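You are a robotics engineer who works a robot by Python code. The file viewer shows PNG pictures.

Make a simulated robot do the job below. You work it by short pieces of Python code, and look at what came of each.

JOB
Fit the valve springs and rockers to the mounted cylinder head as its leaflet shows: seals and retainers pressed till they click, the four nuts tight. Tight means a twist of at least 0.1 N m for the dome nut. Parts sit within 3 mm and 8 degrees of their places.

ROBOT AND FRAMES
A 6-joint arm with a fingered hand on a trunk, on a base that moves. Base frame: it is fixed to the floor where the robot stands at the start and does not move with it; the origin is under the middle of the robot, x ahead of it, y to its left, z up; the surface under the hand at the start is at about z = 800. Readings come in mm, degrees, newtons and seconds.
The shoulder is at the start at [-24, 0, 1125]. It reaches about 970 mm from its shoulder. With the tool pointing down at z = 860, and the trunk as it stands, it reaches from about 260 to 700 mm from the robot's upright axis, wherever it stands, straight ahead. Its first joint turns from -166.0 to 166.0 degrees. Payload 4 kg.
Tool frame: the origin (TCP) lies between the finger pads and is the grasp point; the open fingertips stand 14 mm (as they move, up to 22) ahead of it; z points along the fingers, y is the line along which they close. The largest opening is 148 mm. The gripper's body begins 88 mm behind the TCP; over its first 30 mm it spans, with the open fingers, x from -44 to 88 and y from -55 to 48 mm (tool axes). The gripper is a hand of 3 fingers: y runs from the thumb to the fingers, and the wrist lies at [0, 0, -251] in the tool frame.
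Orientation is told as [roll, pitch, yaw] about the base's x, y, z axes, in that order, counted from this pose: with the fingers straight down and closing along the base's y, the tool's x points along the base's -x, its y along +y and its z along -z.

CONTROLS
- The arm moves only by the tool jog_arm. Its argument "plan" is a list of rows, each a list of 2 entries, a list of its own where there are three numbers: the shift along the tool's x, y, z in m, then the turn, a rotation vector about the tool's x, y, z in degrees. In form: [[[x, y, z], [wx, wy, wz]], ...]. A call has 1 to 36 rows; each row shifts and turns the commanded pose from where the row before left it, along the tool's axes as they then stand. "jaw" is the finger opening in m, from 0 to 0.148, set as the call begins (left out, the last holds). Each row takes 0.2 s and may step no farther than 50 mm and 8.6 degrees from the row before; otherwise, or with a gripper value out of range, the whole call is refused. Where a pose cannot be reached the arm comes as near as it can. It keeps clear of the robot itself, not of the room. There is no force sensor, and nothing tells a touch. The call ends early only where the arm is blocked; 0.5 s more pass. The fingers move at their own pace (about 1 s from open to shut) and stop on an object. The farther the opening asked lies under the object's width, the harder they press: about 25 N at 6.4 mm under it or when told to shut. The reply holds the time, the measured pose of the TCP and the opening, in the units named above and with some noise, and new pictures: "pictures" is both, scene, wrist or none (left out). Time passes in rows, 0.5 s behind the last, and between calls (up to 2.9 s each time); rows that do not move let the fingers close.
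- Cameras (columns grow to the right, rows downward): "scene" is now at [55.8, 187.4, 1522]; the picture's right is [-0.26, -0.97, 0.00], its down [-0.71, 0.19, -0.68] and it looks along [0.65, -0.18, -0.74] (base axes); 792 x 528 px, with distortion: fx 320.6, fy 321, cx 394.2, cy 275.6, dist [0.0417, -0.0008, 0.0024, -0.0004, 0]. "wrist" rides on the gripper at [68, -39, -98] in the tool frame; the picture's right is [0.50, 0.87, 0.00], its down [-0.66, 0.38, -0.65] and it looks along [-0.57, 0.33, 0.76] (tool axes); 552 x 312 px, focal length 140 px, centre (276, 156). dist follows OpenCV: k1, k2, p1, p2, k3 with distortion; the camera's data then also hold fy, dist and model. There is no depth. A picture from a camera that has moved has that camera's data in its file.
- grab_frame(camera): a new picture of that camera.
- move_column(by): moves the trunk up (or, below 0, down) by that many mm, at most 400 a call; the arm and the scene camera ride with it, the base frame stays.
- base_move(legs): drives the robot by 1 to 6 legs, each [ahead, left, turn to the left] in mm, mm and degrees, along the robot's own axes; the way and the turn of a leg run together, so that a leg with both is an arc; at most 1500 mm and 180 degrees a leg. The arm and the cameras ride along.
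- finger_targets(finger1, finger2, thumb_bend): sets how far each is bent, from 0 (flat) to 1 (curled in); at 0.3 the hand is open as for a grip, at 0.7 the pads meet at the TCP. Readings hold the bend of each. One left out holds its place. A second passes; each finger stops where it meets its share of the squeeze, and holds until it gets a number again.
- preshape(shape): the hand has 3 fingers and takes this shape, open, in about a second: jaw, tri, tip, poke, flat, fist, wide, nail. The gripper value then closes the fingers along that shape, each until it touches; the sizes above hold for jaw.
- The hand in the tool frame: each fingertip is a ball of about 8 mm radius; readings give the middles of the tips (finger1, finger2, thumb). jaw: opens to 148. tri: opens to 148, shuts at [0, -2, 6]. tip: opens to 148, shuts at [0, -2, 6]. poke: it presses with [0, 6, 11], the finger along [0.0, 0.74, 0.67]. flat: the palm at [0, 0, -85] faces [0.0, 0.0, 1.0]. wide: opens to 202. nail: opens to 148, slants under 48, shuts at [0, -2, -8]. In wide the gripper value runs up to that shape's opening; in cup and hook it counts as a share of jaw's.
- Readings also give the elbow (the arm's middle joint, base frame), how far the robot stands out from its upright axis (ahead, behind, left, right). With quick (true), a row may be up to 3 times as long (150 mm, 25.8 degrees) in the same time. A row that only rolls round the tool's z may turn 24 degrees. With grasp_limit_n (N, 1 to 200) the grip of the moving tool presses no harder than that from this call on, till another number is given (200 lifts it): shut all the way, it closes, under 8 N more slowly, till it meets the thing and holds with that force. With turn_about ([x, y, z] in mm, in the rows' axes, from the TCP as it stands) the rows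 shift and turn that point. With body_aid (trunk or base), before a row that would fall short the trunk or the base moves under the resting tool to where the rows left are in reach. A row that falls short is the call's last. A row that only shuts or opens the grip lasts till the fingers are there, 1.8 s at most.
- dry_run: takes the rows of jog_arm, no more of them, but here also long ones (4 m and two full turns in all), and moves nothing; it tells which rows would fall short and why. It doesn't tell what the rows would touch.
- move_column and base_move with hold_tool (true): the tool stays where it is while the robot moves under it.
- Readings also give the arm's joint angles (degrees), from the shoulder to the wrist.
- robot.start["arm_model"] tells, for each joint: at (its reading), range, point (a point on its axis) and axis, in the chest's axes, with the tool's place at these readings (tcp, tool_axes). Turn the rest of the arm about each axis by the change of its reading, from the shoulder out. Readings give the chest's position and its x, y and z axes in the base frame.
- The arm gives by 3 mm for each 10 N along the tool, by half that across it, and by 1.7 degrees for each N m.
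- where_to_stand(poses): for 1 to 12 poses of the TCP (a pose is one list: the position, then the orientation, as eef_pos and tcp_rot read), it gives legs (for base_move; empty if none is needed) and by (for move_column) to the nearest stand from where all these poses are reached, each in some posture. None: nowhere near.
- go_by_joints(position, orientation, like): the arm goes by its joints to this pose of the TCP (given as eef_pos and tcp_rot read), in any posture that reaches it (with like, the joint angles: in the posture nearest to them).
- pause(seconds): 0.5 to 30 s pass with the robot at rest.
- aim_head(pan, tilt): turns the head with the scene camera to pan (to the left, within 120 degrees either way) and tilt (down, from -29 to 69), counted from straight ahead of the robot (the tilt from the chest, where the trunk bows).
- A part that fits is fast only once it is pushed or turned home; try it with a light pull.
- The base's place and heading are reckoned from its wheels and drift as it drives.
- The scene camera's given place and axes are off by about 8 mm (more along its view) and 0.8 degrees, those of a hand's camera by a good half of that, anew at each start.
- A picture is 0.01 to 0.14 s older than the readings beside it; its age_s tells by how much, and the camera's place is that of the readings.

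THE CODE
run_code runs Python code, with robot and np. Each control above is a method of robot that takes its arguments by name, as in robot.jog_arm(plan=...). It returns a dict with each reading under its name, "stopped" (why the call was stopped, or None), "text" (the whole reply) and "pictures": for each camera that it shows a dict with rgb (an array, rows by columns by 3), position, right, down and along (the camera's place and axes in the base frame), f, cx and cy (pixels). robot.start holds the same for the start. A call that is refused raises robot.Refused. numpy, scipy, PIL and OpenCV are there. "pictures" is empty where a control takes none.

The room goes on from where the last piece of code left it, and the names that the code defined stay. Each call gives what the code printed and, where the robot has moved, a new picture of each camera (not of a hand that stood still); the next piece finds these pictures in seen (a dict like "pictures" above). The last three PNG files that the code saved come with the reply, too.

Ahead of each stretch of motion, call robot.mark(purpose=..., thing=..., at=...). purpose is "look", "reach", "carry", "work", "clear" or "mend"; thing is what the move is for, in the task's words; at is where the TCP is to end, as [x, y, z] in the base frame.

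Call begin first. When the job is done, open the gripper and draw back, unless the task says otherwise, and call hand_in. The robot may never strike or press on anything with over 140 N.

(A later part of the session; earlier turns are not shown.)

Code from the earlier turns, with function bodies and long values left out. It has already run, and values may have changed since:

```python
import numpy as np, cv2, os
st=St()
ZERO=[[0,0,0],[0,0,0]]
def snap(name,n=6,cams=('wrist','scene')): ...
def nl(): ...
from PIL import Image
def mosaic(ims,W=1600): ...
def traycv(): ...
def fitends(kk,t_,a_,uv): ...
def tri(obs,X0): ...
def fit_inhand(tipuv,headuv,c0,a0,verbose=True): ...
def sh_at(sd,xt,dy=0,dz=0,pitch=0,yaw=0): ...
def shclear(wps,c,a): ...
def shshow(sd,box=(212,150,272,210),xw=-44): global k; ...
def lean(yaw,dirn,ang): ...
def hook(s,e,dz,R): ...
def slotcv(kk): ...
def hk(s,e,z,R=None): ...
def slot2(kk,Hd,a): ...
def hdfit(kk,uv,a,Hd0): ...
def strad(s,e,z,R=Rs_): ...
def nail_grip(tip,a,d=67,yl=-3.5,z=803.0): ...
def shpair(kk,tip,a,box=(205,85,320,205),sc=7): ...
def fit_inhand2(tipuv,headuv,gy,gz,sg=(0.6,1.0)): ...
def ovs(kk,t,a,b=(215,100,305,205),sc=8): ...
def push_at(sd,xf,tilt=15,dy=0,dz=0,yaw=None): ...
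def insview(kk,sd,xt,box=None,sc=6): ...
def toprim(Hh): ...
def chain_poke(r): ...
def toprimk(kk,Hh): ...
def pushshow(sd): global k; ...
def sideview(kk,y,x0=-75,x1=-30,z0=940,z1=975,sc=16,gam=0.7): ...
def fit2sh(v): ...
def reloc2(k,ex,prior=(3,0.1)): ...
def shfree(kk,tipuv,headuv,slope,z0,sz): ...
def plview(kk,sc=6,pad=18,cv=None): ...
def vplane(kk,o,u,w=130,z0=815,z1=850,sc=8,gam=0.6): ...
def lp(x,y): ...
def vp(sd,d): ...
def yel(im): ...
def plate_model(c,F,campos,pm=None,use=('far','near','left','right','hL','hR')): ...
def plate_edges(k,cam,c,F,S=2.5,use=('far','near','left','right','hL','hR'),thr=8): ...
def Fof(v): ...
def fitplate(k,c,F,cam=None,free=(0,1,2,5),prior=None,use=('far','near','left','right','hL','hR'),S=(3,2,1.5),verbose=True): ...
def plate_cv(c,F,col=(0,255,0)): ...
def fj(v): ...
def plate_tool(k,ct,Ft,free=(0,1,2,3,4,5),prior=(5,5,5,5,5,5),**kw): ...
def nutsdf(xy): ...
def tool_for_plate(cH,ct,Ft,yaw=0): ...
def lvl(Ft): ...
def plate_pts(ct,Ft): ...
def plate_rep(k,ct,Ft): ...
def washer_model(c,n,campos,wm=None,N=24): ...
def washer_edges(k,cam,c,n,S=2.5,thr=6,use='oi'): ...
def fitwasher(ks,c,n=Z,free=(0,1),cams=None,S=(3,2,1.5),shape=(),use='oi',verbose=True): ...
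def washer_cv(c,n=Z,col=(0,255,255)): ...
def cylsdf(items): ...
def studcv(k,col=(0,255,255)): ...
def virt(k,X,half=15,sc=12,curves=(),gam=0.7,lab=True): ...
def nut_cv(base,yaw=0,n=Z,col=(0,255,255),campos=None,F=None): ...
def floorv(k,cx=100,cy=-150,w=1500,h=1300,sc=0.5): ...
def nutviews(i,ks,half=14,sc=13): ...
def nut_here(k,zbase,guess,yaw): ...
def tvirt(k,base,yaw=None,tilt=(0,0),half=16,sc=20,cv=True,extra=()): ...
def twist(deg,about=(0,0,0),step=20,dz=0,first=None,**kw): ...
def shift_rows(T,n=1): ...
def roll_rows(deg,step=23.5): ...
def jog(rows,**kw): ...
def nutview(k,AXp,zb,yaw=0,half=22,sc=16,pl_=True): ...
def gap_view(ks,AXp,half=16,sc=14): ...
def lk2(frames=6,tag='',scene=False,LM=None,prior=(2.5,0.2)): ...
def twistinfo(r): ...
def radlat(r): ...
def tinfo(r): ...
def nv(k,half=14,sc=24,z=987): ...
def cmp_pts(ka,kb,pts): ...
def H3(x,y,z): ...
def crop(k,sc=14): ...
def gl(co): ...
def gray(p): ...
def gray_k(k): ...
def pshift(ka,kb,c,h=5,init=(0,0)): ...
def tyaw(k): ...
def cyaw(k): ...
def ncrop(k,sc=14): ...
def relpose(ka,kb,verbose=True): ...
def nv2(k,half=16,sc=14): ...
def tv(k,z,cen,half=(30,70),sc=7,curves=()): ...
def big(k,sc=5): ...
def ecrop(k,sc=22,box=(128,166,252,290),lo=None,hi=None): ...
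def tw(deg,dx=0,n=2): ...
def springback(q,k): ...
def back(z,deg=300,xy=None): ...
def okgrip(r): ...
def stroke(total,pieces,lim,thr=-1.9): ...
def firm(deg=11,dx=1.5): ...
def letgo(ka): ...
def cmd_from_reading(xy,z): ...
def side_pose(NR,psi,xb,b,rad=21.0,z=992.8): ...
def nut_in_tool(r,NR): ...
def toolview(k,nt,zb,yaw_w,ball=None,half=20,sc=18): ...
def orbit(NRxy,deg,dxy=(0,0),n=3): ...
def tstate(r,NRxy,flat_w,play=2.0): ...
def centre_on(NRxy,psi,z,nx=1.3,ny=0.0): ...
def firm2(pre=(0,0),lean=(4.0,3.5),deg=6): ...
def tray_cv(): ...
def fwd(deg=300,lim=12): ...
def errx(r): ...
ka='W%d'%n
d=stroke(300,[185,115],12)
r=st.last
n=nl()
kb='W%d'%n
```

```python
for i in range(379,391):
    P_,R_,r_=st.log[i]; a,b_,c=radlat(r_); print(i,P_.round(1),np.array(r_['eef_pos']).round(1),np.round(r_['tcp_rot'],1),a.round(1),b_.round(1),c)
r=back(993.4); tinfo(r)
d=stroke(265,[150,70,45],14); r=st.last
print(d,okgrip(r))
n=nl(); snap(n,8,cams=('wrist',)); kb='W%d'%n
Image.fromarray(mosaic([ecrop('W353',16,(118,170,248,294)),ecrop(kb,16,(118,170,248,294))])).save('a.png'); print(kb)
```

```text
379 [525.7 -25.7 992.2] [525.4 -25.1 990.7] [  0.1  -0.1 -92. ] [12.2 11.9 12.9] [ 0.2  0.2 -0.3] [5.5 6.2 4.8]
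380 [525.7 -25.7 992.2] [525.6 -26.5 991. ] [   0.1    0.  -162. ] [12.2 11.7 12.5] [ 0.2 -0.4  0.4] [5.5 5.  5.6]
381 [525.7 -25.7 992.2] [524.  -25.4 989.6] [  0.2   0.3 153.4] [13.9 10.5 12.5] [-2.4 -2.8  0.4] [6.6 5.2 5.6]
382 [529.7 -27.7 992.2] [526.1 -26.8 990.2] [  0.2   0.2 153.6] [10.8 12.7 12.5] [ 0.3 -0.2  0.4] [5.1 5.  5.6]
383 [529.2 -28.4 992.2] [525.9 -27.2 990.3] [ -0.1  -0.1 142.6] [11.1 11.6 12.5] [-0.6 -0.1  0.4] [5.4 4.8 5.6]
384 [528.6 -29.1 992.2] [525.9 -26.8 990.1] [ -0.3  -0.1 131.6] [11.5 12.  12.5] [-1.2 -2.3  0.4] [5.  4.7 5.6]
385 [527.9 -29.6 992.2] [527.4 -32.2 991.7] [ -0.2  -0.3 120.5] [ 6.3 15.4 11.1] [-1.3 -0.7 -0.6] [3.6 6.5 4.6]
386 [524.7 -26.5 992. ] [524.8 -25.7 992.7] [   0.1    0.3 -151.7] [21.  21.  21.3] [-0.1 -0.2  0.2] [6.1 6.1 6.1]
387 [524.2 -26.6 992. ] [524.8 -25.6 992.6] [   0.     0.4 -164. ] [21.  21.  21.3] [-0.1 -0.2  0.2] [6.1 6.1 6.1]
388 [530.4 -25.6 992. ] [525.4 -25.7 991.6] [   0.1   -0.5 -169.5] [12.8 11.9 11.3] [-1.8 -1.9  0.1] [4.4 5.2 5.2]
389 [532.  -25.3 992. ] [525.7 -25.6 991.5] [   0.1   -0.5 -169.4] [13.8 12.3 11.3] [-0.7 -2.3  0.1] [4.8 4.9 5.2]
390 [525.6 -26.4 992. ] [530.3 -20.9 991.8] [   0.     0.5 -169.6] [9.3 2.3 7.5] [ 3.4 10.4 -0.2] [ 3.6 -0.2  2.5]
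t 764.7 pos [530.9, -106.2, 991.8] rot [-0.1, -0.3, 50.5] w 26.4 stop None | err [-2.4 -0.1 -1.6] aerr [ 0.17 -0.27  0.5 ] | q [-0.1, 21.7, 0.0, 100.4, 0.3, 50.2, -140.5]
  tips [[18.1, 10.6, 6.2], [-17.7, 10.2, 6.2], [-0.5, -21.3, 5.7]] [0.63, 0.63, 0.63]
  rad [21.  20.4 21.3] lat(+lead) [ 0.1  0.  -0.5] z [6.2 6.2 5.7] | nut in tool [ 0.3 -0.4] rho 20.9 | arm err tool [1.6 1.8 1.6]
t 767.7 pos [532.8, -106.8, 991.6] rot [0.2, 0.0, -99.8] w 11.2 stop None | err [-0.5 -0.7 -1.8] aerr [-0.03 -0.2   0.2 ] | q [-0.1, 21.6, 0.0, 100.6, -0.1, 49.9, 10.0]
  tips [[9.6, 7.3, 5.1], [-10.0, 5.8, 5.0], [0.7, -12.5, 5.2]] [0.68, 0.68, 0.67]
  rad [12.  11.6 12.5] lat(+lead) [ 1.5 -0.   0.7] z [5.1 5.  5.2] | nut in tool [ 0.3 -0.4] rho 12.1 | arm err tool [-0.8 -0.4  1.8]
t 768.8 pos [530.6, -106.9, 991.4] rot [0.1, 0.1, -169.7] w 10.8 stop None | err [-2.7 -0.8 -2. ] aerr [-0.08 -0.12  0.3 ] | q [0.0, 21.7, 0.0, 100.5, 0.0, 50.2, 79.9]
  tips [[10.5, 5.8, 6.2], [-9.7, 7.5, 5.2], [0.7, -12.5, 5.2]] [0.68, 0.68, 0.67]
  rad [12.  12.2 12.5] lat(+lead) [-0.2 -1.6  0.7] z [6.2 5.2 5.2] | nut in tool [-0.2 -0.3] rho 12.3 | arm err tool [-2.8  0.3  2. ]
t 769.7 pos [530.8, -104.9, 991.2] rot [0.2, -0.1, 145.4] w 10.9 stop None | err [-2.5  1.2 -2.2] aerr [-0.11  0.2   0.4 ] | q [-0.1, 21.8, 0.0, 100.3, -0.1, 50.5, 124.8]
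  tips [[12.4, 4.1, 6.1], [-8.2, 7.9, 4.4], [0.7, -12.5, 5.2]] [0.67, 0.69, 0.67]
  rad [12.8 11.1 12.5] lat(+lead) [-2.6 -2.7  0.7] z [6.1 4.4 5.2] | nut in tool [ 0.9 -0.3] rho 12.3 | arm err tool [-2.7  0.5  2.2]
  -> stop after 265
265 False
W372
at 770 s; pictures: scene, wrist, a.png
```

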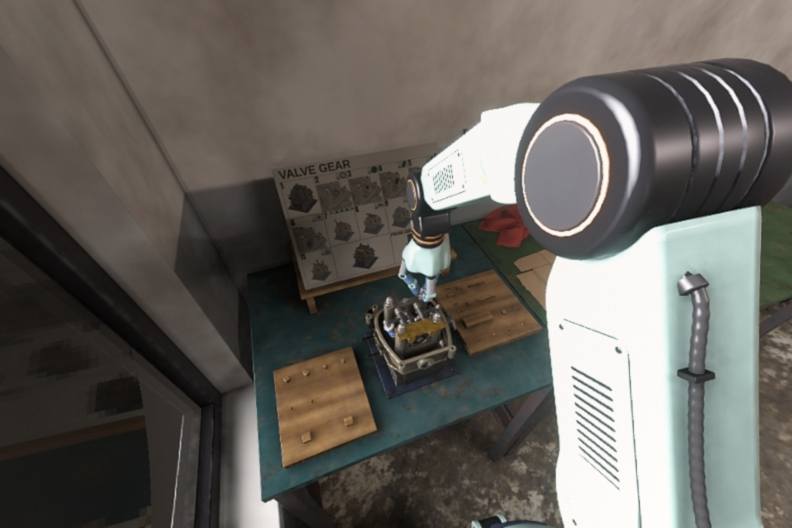

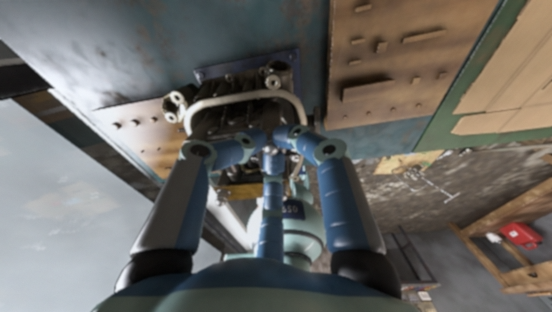

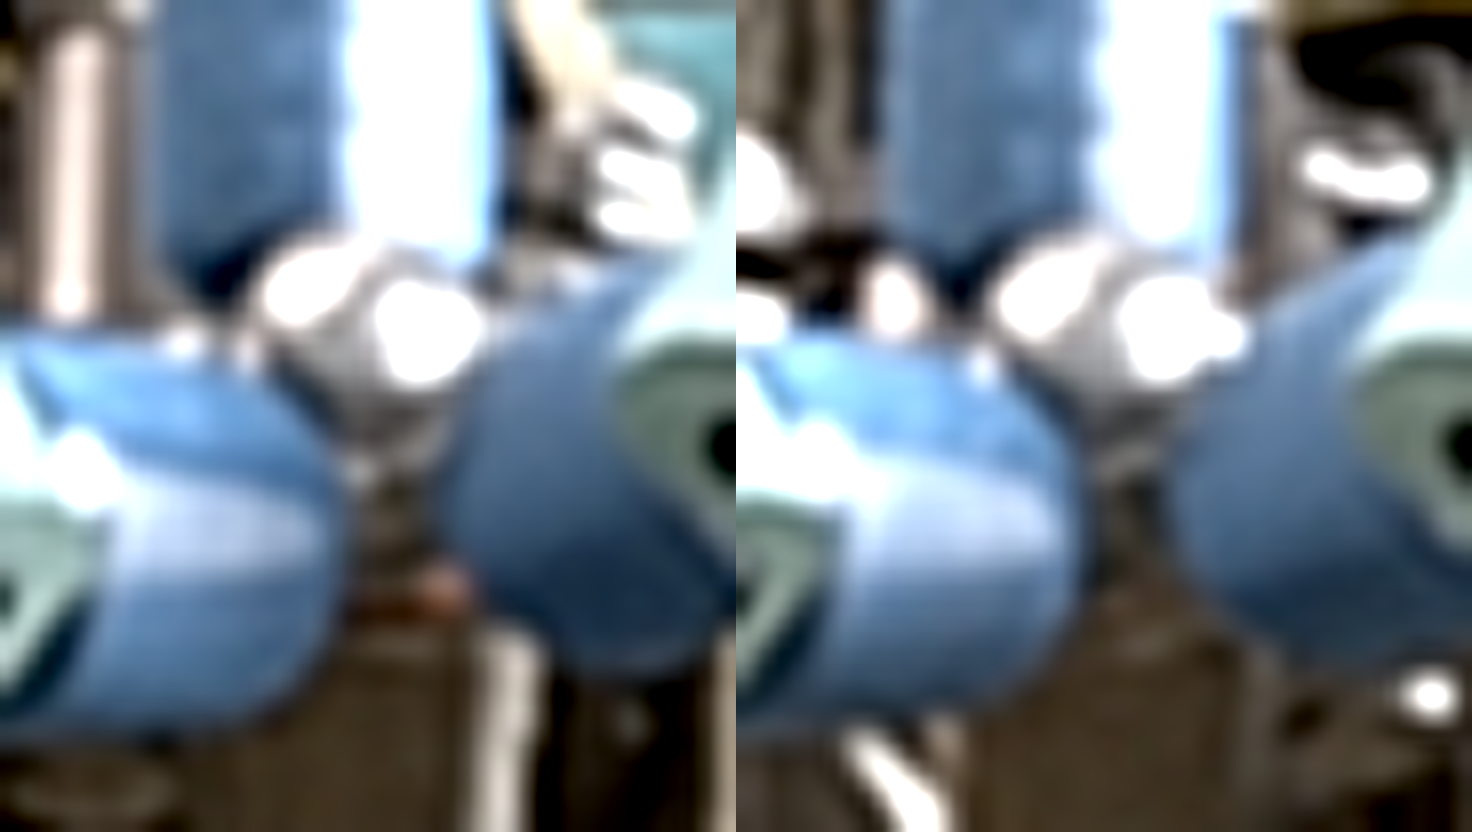

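```python
r=jog(roll_rows(14,7)); tinfo(r)
n=nl(); snap(n,8,cams=('wrist',)); kc='W%d'%n
Image.fromarray(mosaic([ecrop(kb,16,(118,170,248,294)),ecrop(kc,16,(118,170,248,294))])).save('a.png'); print(kc)
```

```text
t 770.5 pos [531.1, -104.5, 991.2] rot [0.2, 0.1, 131.6] w 10.7 stop None | err [-2.2  1.6 -2.2] aerr [-0.21  0.08  0.6 ] | q [-0.2, 21.8, 0.0, 100.3, -0.2, 50.4, 138.8]
  tips [[12.7, 5.1, 6.6], [-8.2, 7.9, 4.4], [0.7, -12.5, 5.2]] [0.67, 0.69, 0.67]
  rad [13.5 11.1 12.5] lat(+lead) [-1.9 -2.7  0.7] z [6.6 4.4 5.2] | nut in tool [ 1.4 -0.1] rho 12.5 | arm err tool [-2.7  0.6  2.2]
W373
at 770 s; pictures: scene, wrist, a.png
```

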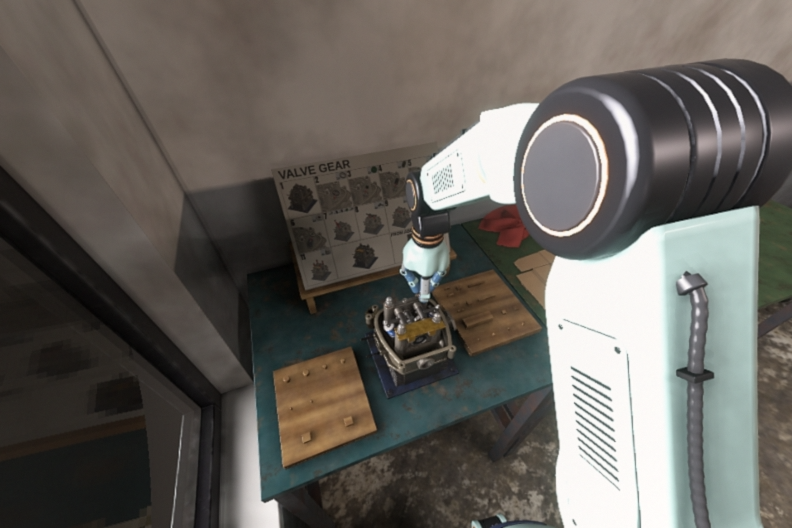

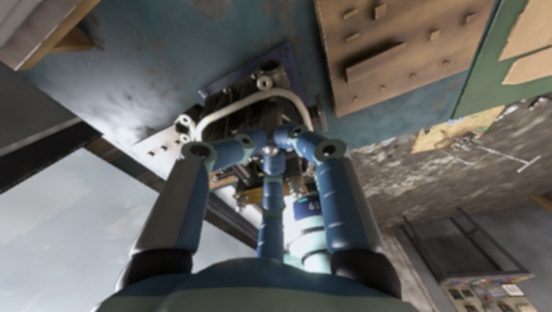

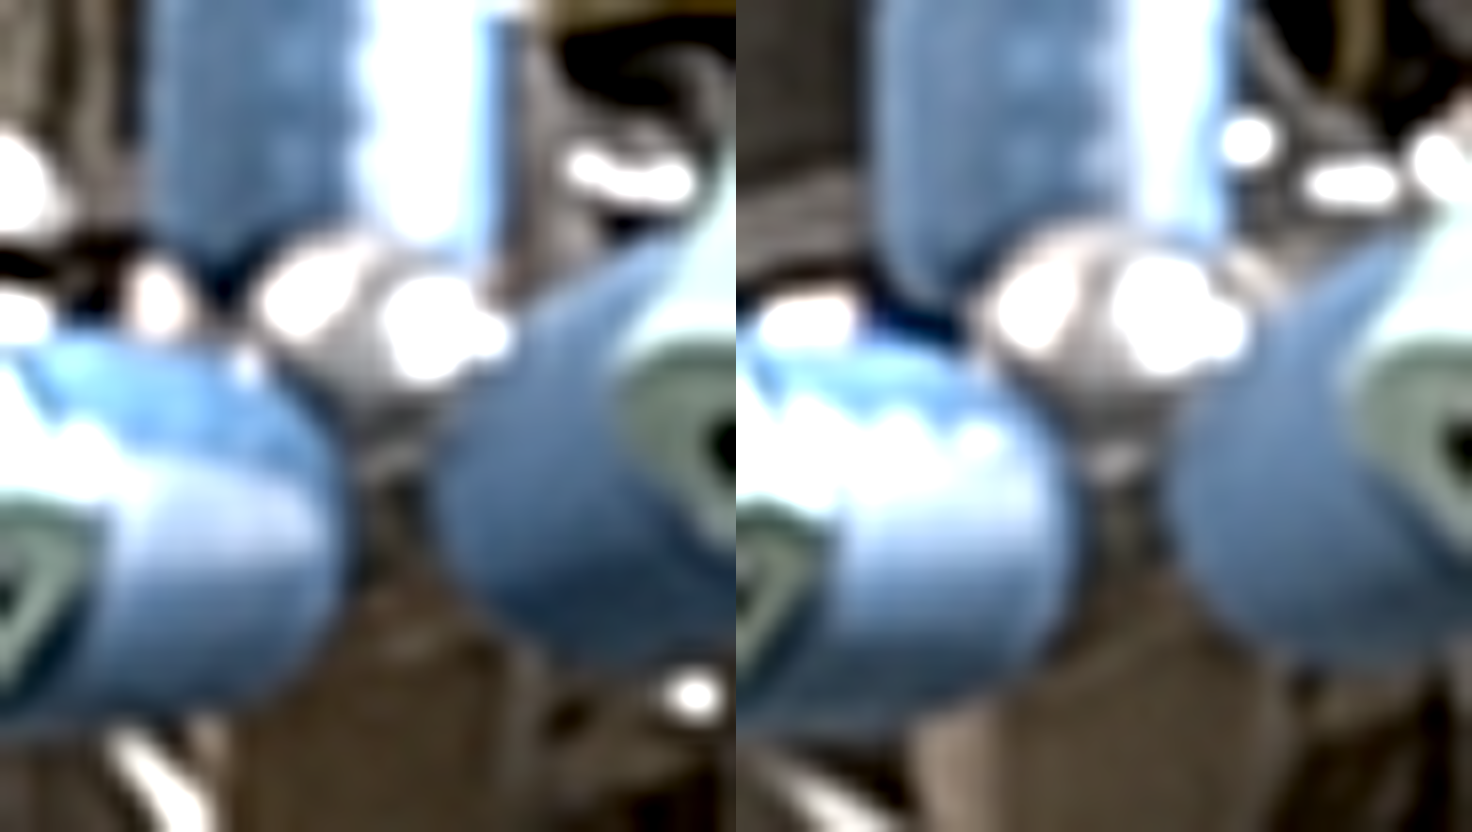

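```python
r=jog(roll_rows(11,5.5)); tinfo(r)
n=nl(); snap(n,8,cams=('wrist',)); kd='W%d'%n
Image.fromarray(mosaic([ecrop(kc,16,(118,170,248,294)),ecrop(kd,16,(118,170,248,294))])).save('a.png'); print(kd)
```

```text
t 771.4 pos [532.1, -107.5, 991.0] rot [-0.1, 0.4, 120.5] w 11.2 stop None | err [-1.2 -1.4 -2.4] aerr [-0.3  -0.29  0.5 ] | q [-0.2, 21.7, 0.0, 100.4, -0.4, 50.1, 150.0]
  tips [[11.1, 4.5, 5.6], [-9.0, 8.8, 6.0], [-0.2, -13.1, 4.5]] [0.68, 0.68, 0.67]
  rad [11.9 12.2 13.1] lat(+lead) [-1.7 -3.1 -0.2] z [5.6 6.  4.5] | nut in tool [-0.5 -0.5] rho 12.6 | arm err tool [0.6 1.7 2.4]
W374
at 771 s; pictures: scene, wrist, a.png
```

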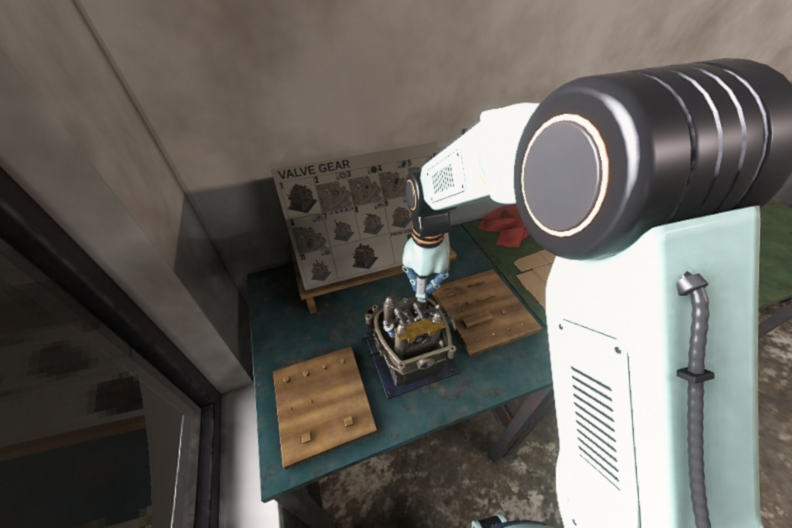

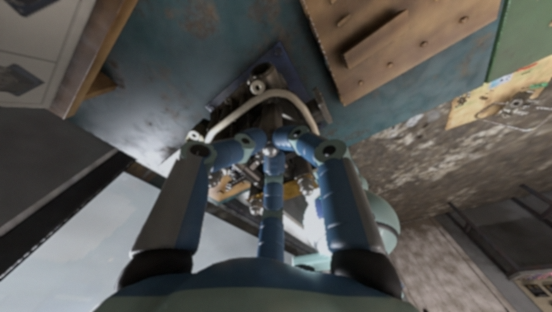

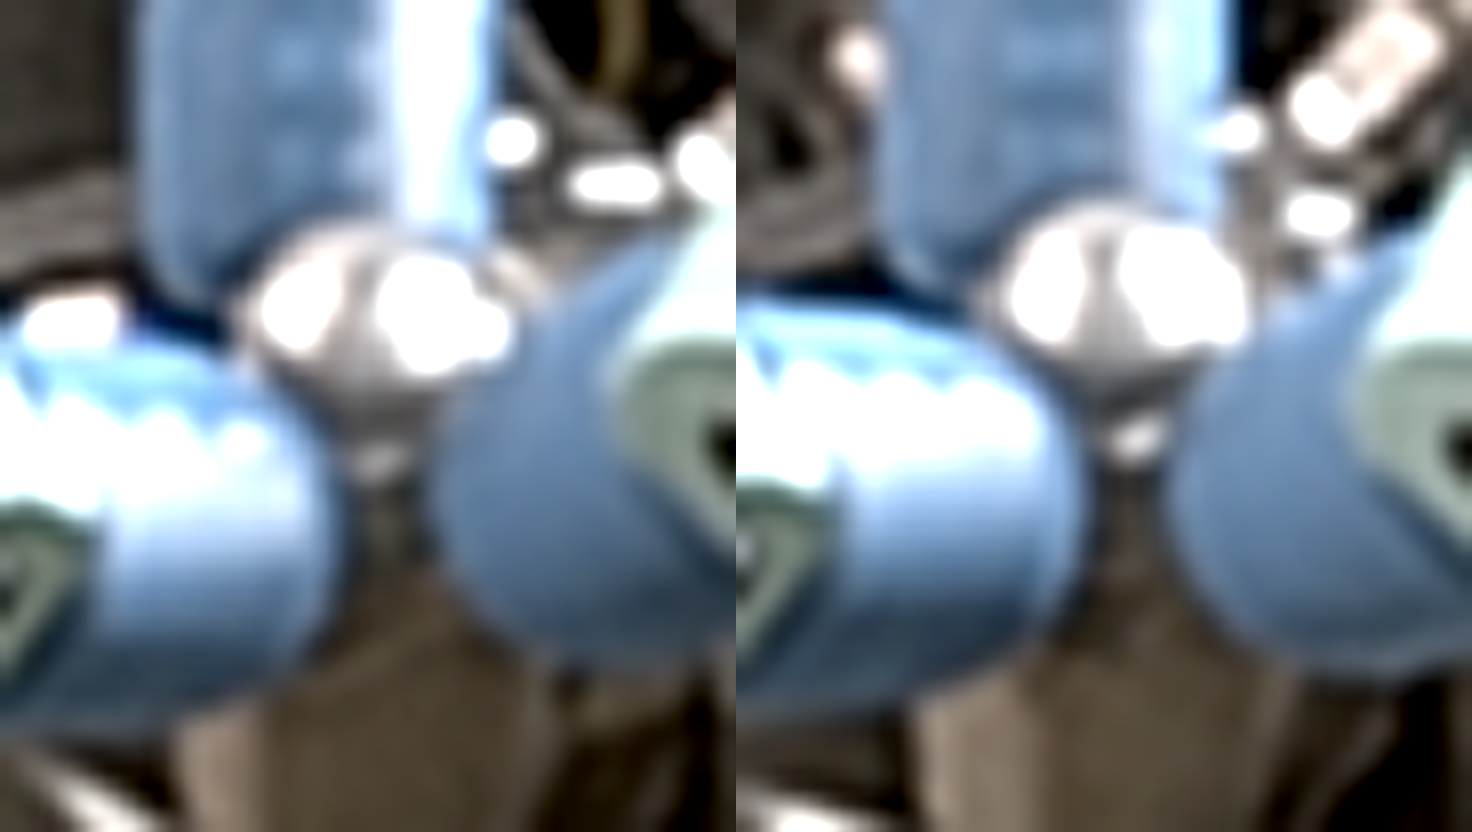

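```python
NR=np.array([533.1,-106.4])
psi_now=120.0
Pc,Rc=centre_on(NR,-158,993.6)
r=jog([ZERO]+shift_rows(Pc)+roll_rows(-(202-psi_now))+[ZERO],jaw=0.026); tinfo(r)
print(np.round(st.R-Rc,3))
n=nl(); snap(n,12,cams=('wrist',)); k=kf='W%d'%n
Image.fromarray(mosaic([ecrop('W356',19),ecrop(k,19)])).save('a.png'); print(k)
Image.fromarray(np.vstack([toolview('W356',(1.2,0),16.0,56),toolview(k,(1.2,0),15.6,56)])).save('b.png')
```

```text
t 773.7 pos [529.9, -105.9, 993.7] rot [0.4, 0.3, -157.4] w 26.8 stop None | err [-1.99  0.99  0.1 ] aerr [-0.26 -0.43  0.6 ] | q [-0.2, 21.1, 0.0, 100.9, -0.4, 49.9, 68.0]
  tips [[18.4, 10.5, 6.9], [-17.9, 11.6, 6.2], [0.1, -20.2, 6.2]] [0.63, 0.63, 0.63]
  rad [21.2 21.3 20.2] lat(+lead) [-0.1 -1.1  0.1] z [6.9 6.2 6.2] | nut in tool [-0.1  0.7] rho 20.9 | arm err tool [-1.5 -1.7 -0.1]
[[-0.  0.  0.]
 [ 0. -0. -0.]
 [-0. -0.  0.]]
W375
at 774 s; pictures: scene, wrist, a.png, b.png
```

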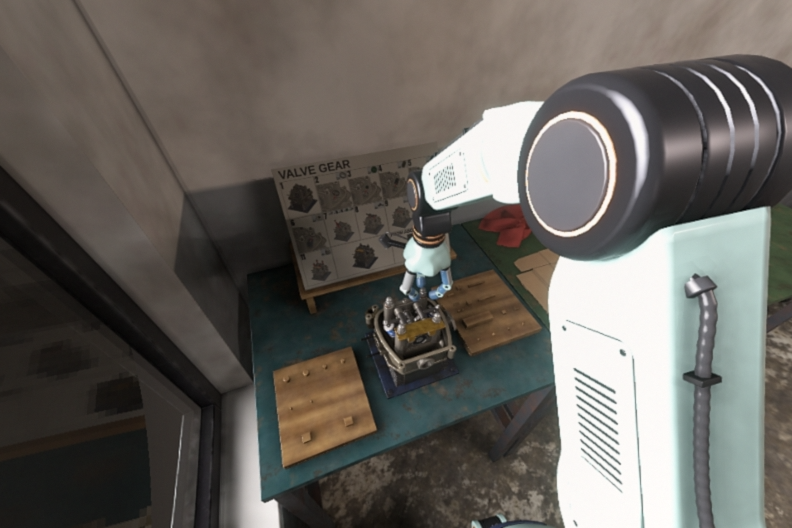

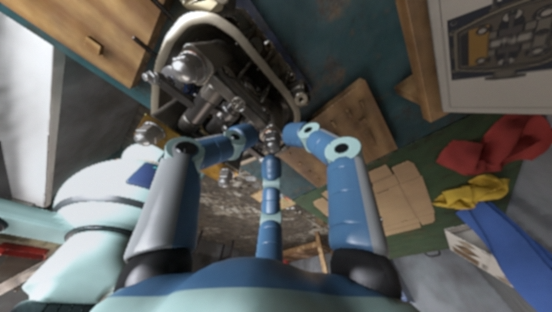

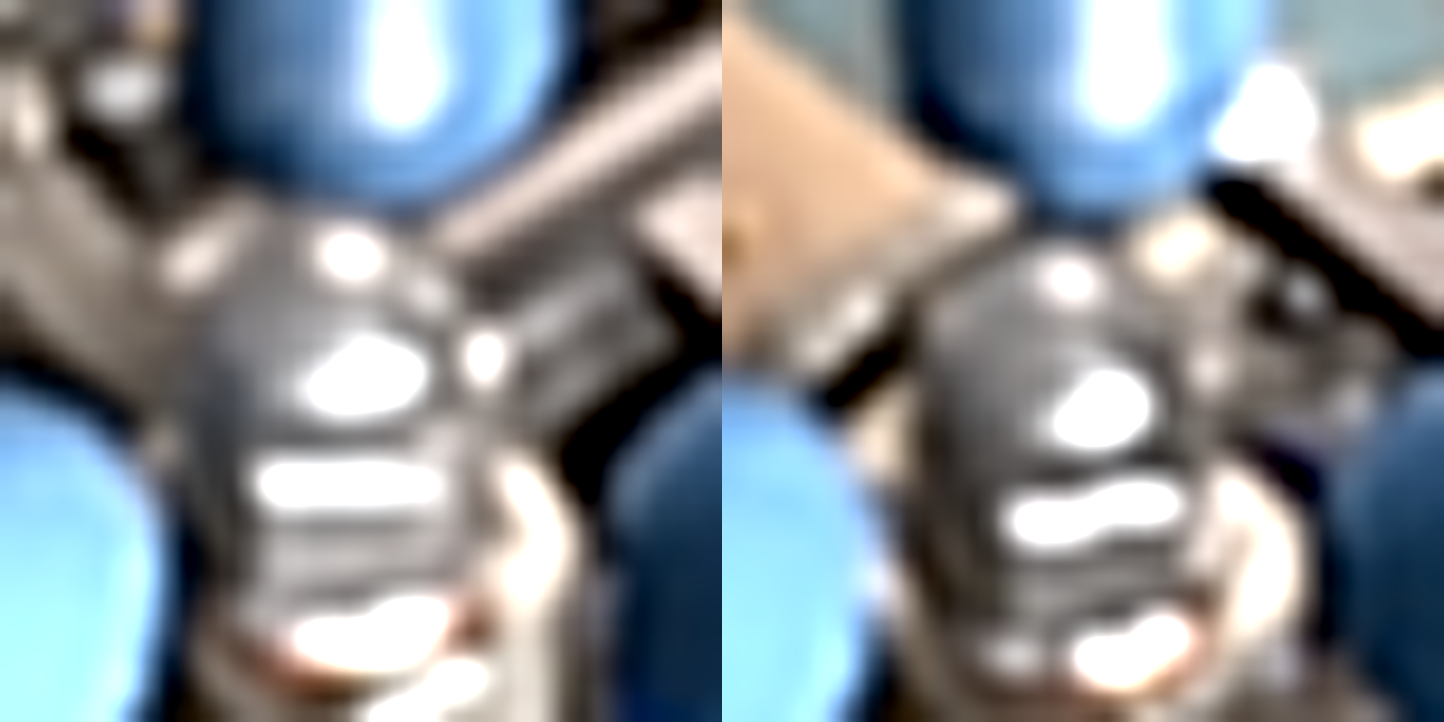

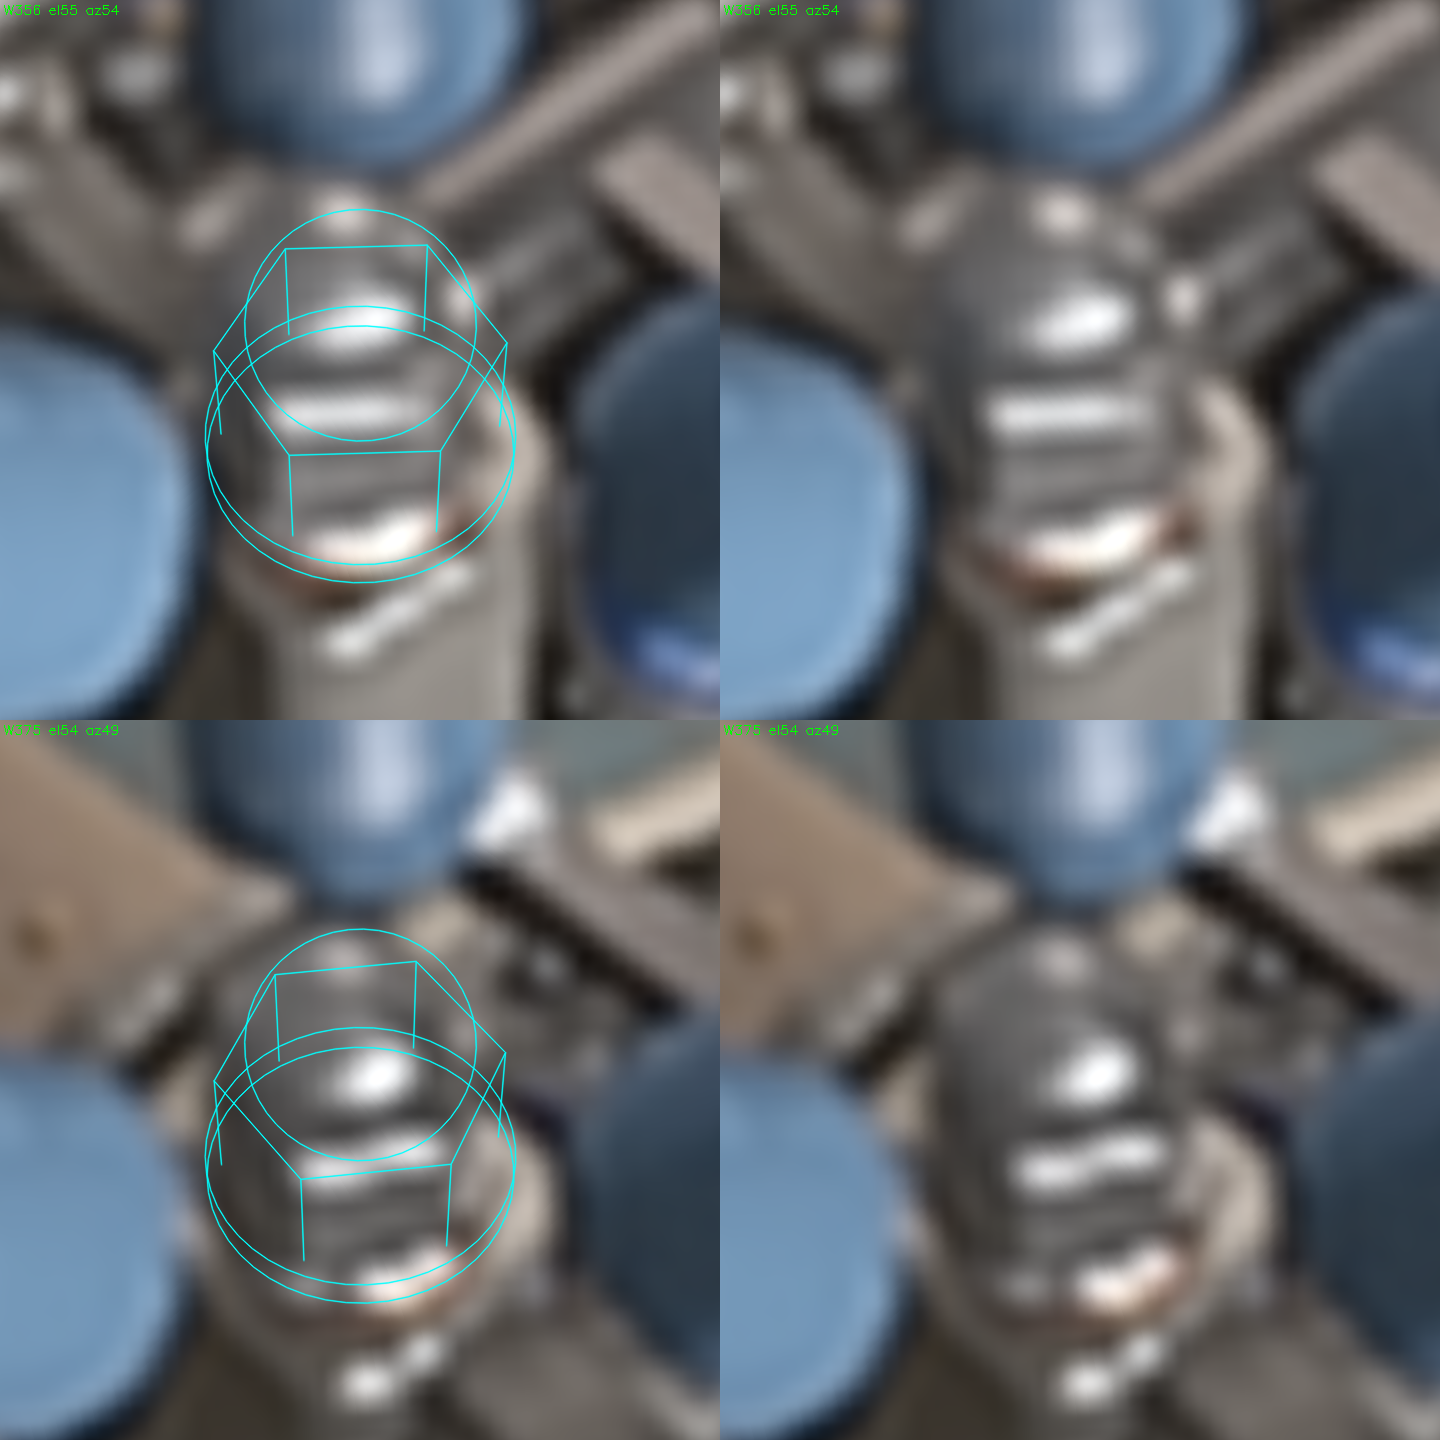

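```python
rows=shift_rows(st.P+st.R@[0.5,0.2,0.8])+roll_rows(3)
st.lead=0.0
r=jog(rows); tinfo(r); e_free=st.R.T@(np.array(r['eef_pos'])-st.P)
n=nl(); snap(n,12,cams=('wrist',)); k0='W%d'%n
r,k1=firm2((0,0),(3.5,3.0))
print(relpose(k0,k1))
Image.fromarray(mosaic([ecrop('W357',19),ecrop(k1,19),ecrop(k0,19),ecrop('W358',19)])).save('a.png'); print(k0,k1)
```

```text
t 774.5 pos [531.0, -106.0, 991.6] rot [0.1, 0.4, -160.8] w 26.8 stop None | err [-1.43  0.89 -1.2 ] aerr [ 0.04 -0.41  0.2 ] | q [0.1, 21.4, 0.0, 100.9, 0.2, 49.8, 70.5]
  tips [[18.4, 10.5, 6.9], [-17.9, 11.6, 6.2], [0.1, -20.2, 6.2]] [0.63, 0.63, 0.63]
  rad [21.2 21.3 20.2] lat(+lead) [-0.1 -1.1  0.1] z [6.9 6.2 6.2] | nut in tool [-0.1  0.7] rho 20.9 | arm err tool [-1.1 -1.3  1.2]
t 777.6 pos [532.4, -106.0, 990.8] rot [0.1, -0.3, -166.1] w 12.0 stop None | err [-6.37 -0.58 -2.  ] aerr [-0.17  0.27  0.91] | q [-0.2, 22.2, 0.0, 99.6, -0.2, 50.8, 76.7]
  tips [[11.4, 4.4, 5.2], [-9.7, 7.4, 5.9], [-0.2, -12.3, 4.4]] [0.69, 0.68, 0.66]
  rad [12.1 12.1 12.3] lat(+lead) [-1.9 -1.6 -0.2] z [5.2 5.9 4.4] | nut in tool [ 0.  -0.1] rho 12.2 | arm err tool [-6.3 -0.9  2. ]
W376 -> W377 n 19 rot [-0.3  -1.07 -4.96] sd [0.56 0.62 0.74] cam shift [ 2.56 -2.39  1.68] med 0.69
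[-0.3  -1.07 -4.96  2.56 -2.39  1.68]
W376 W377
at 778 s; pictures: scene, wrist, a.png
```

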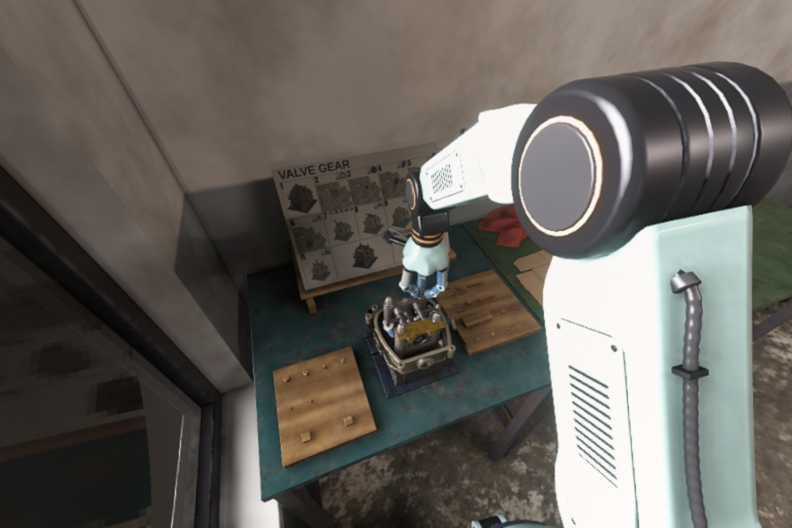

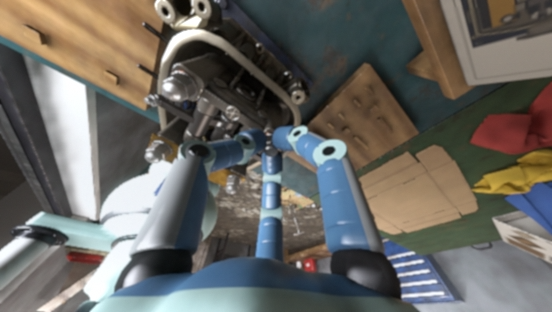

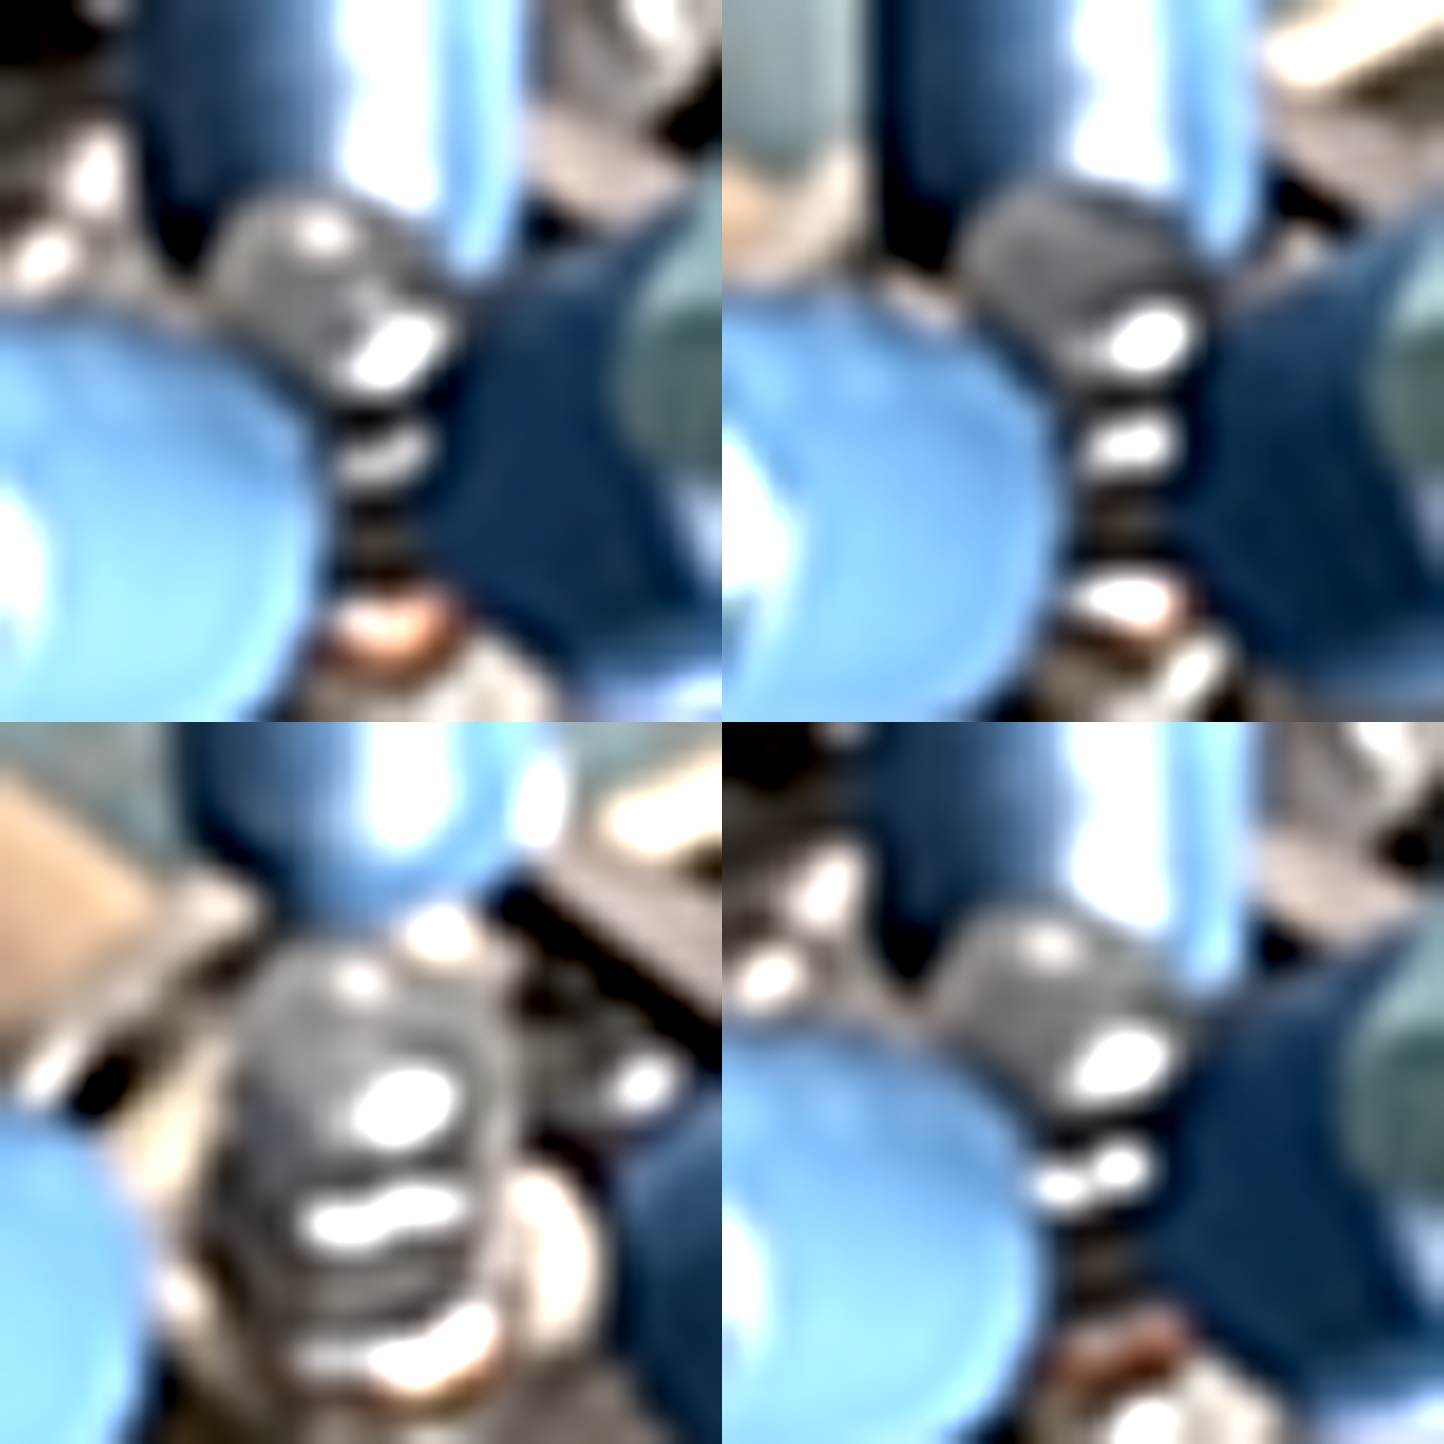

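```python
r=jog(tw(1.5,1.5,2)+[ZERO]); tinfo(r)
n=nl(); snap(n,12,cams=('wrist',)); k2='W%d'%n
print(relpose(k1,k2))
Image.fromarray(mosaic([ecrop(k1,19),ecrop(k2,19)])).save('a.png'); print(k2)
```

```text
t 778.5 pos [539.7, -105.7, 994.4] rot [0.1, 0.5, -167.9] w 12.6 stop None | err [-0.57 -0.41  1.6 ] aerr [ 0.   -0.51  0.61] | q [-0.2, 22.4, 0.0, 98.6, -0.1, 50.9, 78.2]
  tips [[1.9, 3.1, 1.0], [-16.2, 7.6, 6.9], [-0.2, -6.9, 0.6]] [0.73, 0.64, 0.67]
  rad [ 3.2 17.8  6.9] lat(+lead) [ 1.7  1.5 -0.2] z [1.  6.9 0.6] | nut in tool [-8.5  0.1] rho 10.8 | arm err tool [-0.6  0.3 -1.6]
W377 -> W378 n 65 rot [ 0.28 -0.75 -1.78] sd [0.31 0.79 0.27] cam shift [ 8.26 -2.11  4.11] med 0.63
[ 0.28 -0.75 -1.78  8.26 -2.11  4.11]
W378
at 779 s; pictures: scene, wrist, a.png
```

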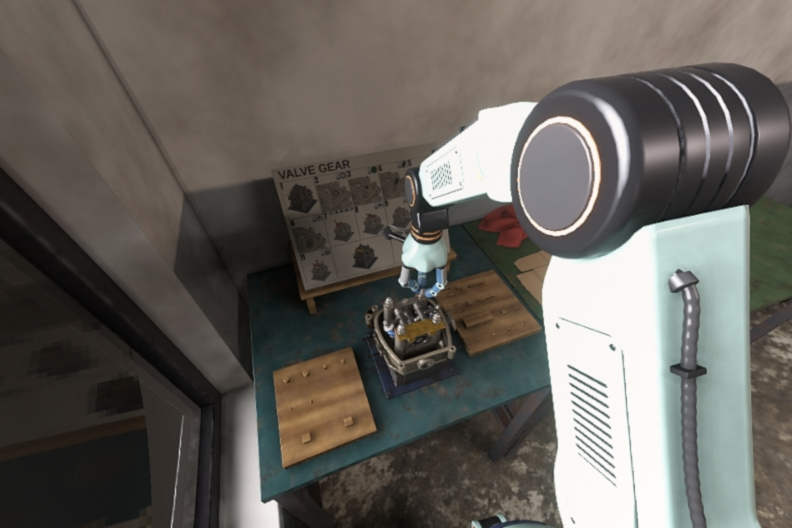

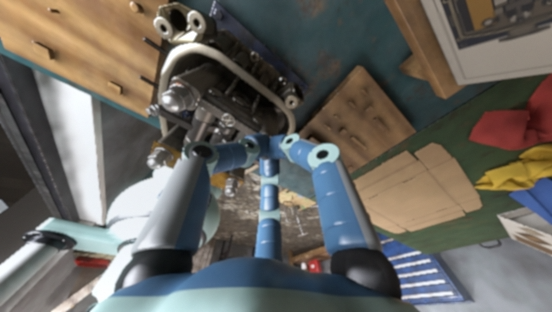

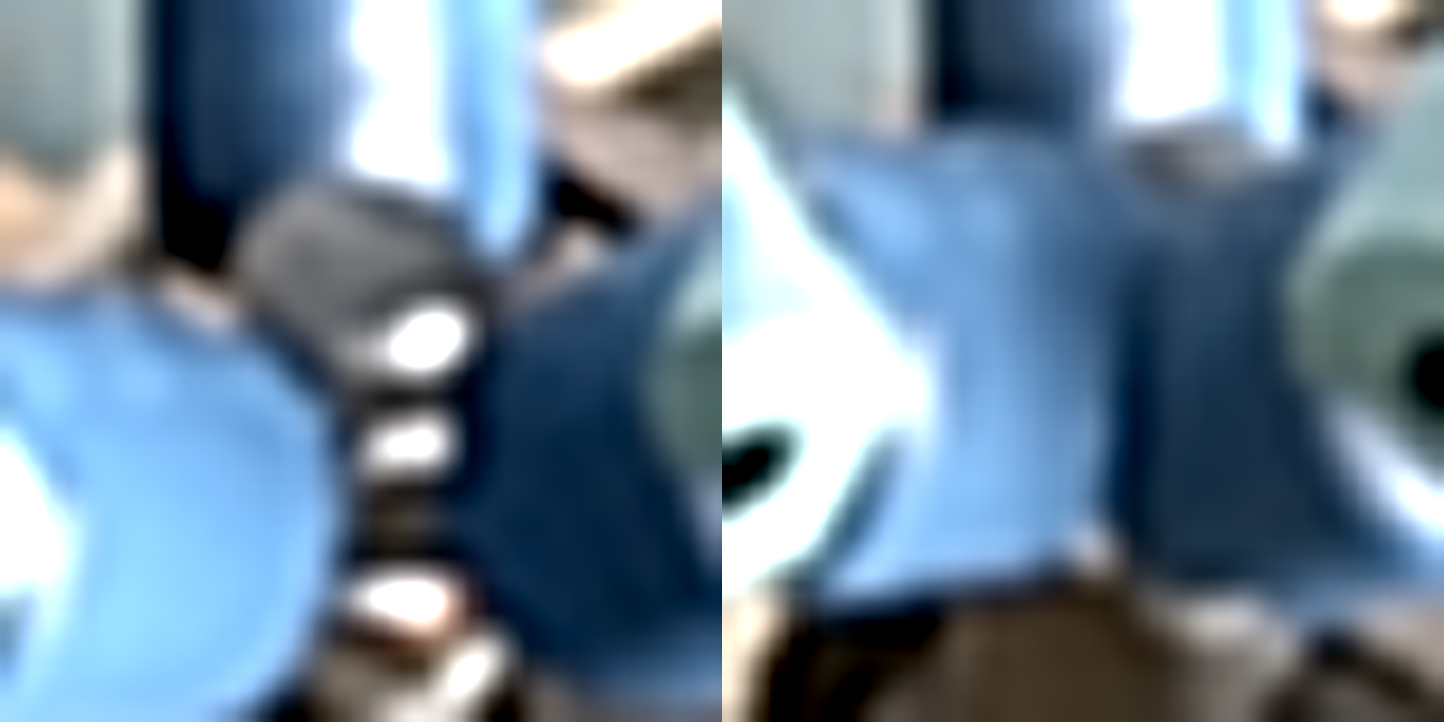

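```python
r=jog([ZERO]+tw(0.01,-8,2)+[ZERO],jaw=0.026); tinfo(r); st.lead=0.0
n=nl(); snap(n,12,cams=('wrist',)); k3='W%d'%n
Image.fromarray(mosaic([ecrop(k0,19),ecrop(k3,19)])).save('a.png'); print(k3)
Image.fromarray(np.vstack([toolview(k0,(1.2,0),15.0,59),toolview(k3,(1.2,0),15.0,56)])).save('b.png')
```

```text
t 780.2 pos [531.6, -106.9, 993.2] rot [0.0, 0.4, -168.1] w 26.0 stop None | err [-0.83 -0.01  0.4 ] aerr [ 0.08 -0.39  0.42] | q [0.1, 21.3, 0.0, 100.6, 0.2, 50.1, 78.0]
  tips [[18.2, 10.5, 6.7], [-19.1, 10.4, 6.3], [-0.1, -20.3, 6.7]] [0.63, 0.63, 0.63]
  rad [21.  21.7 20.3] lat(+lead) [-0.   0.5 -0.1] z [6.7 6.3 6.7] | nut in tool [-0.4  0.7] rho 21.0 | arm err tool [-0.8 -0.2 -0.4]
W379
at 780 s; pictures: scene, wrist, a.png, b.png
```

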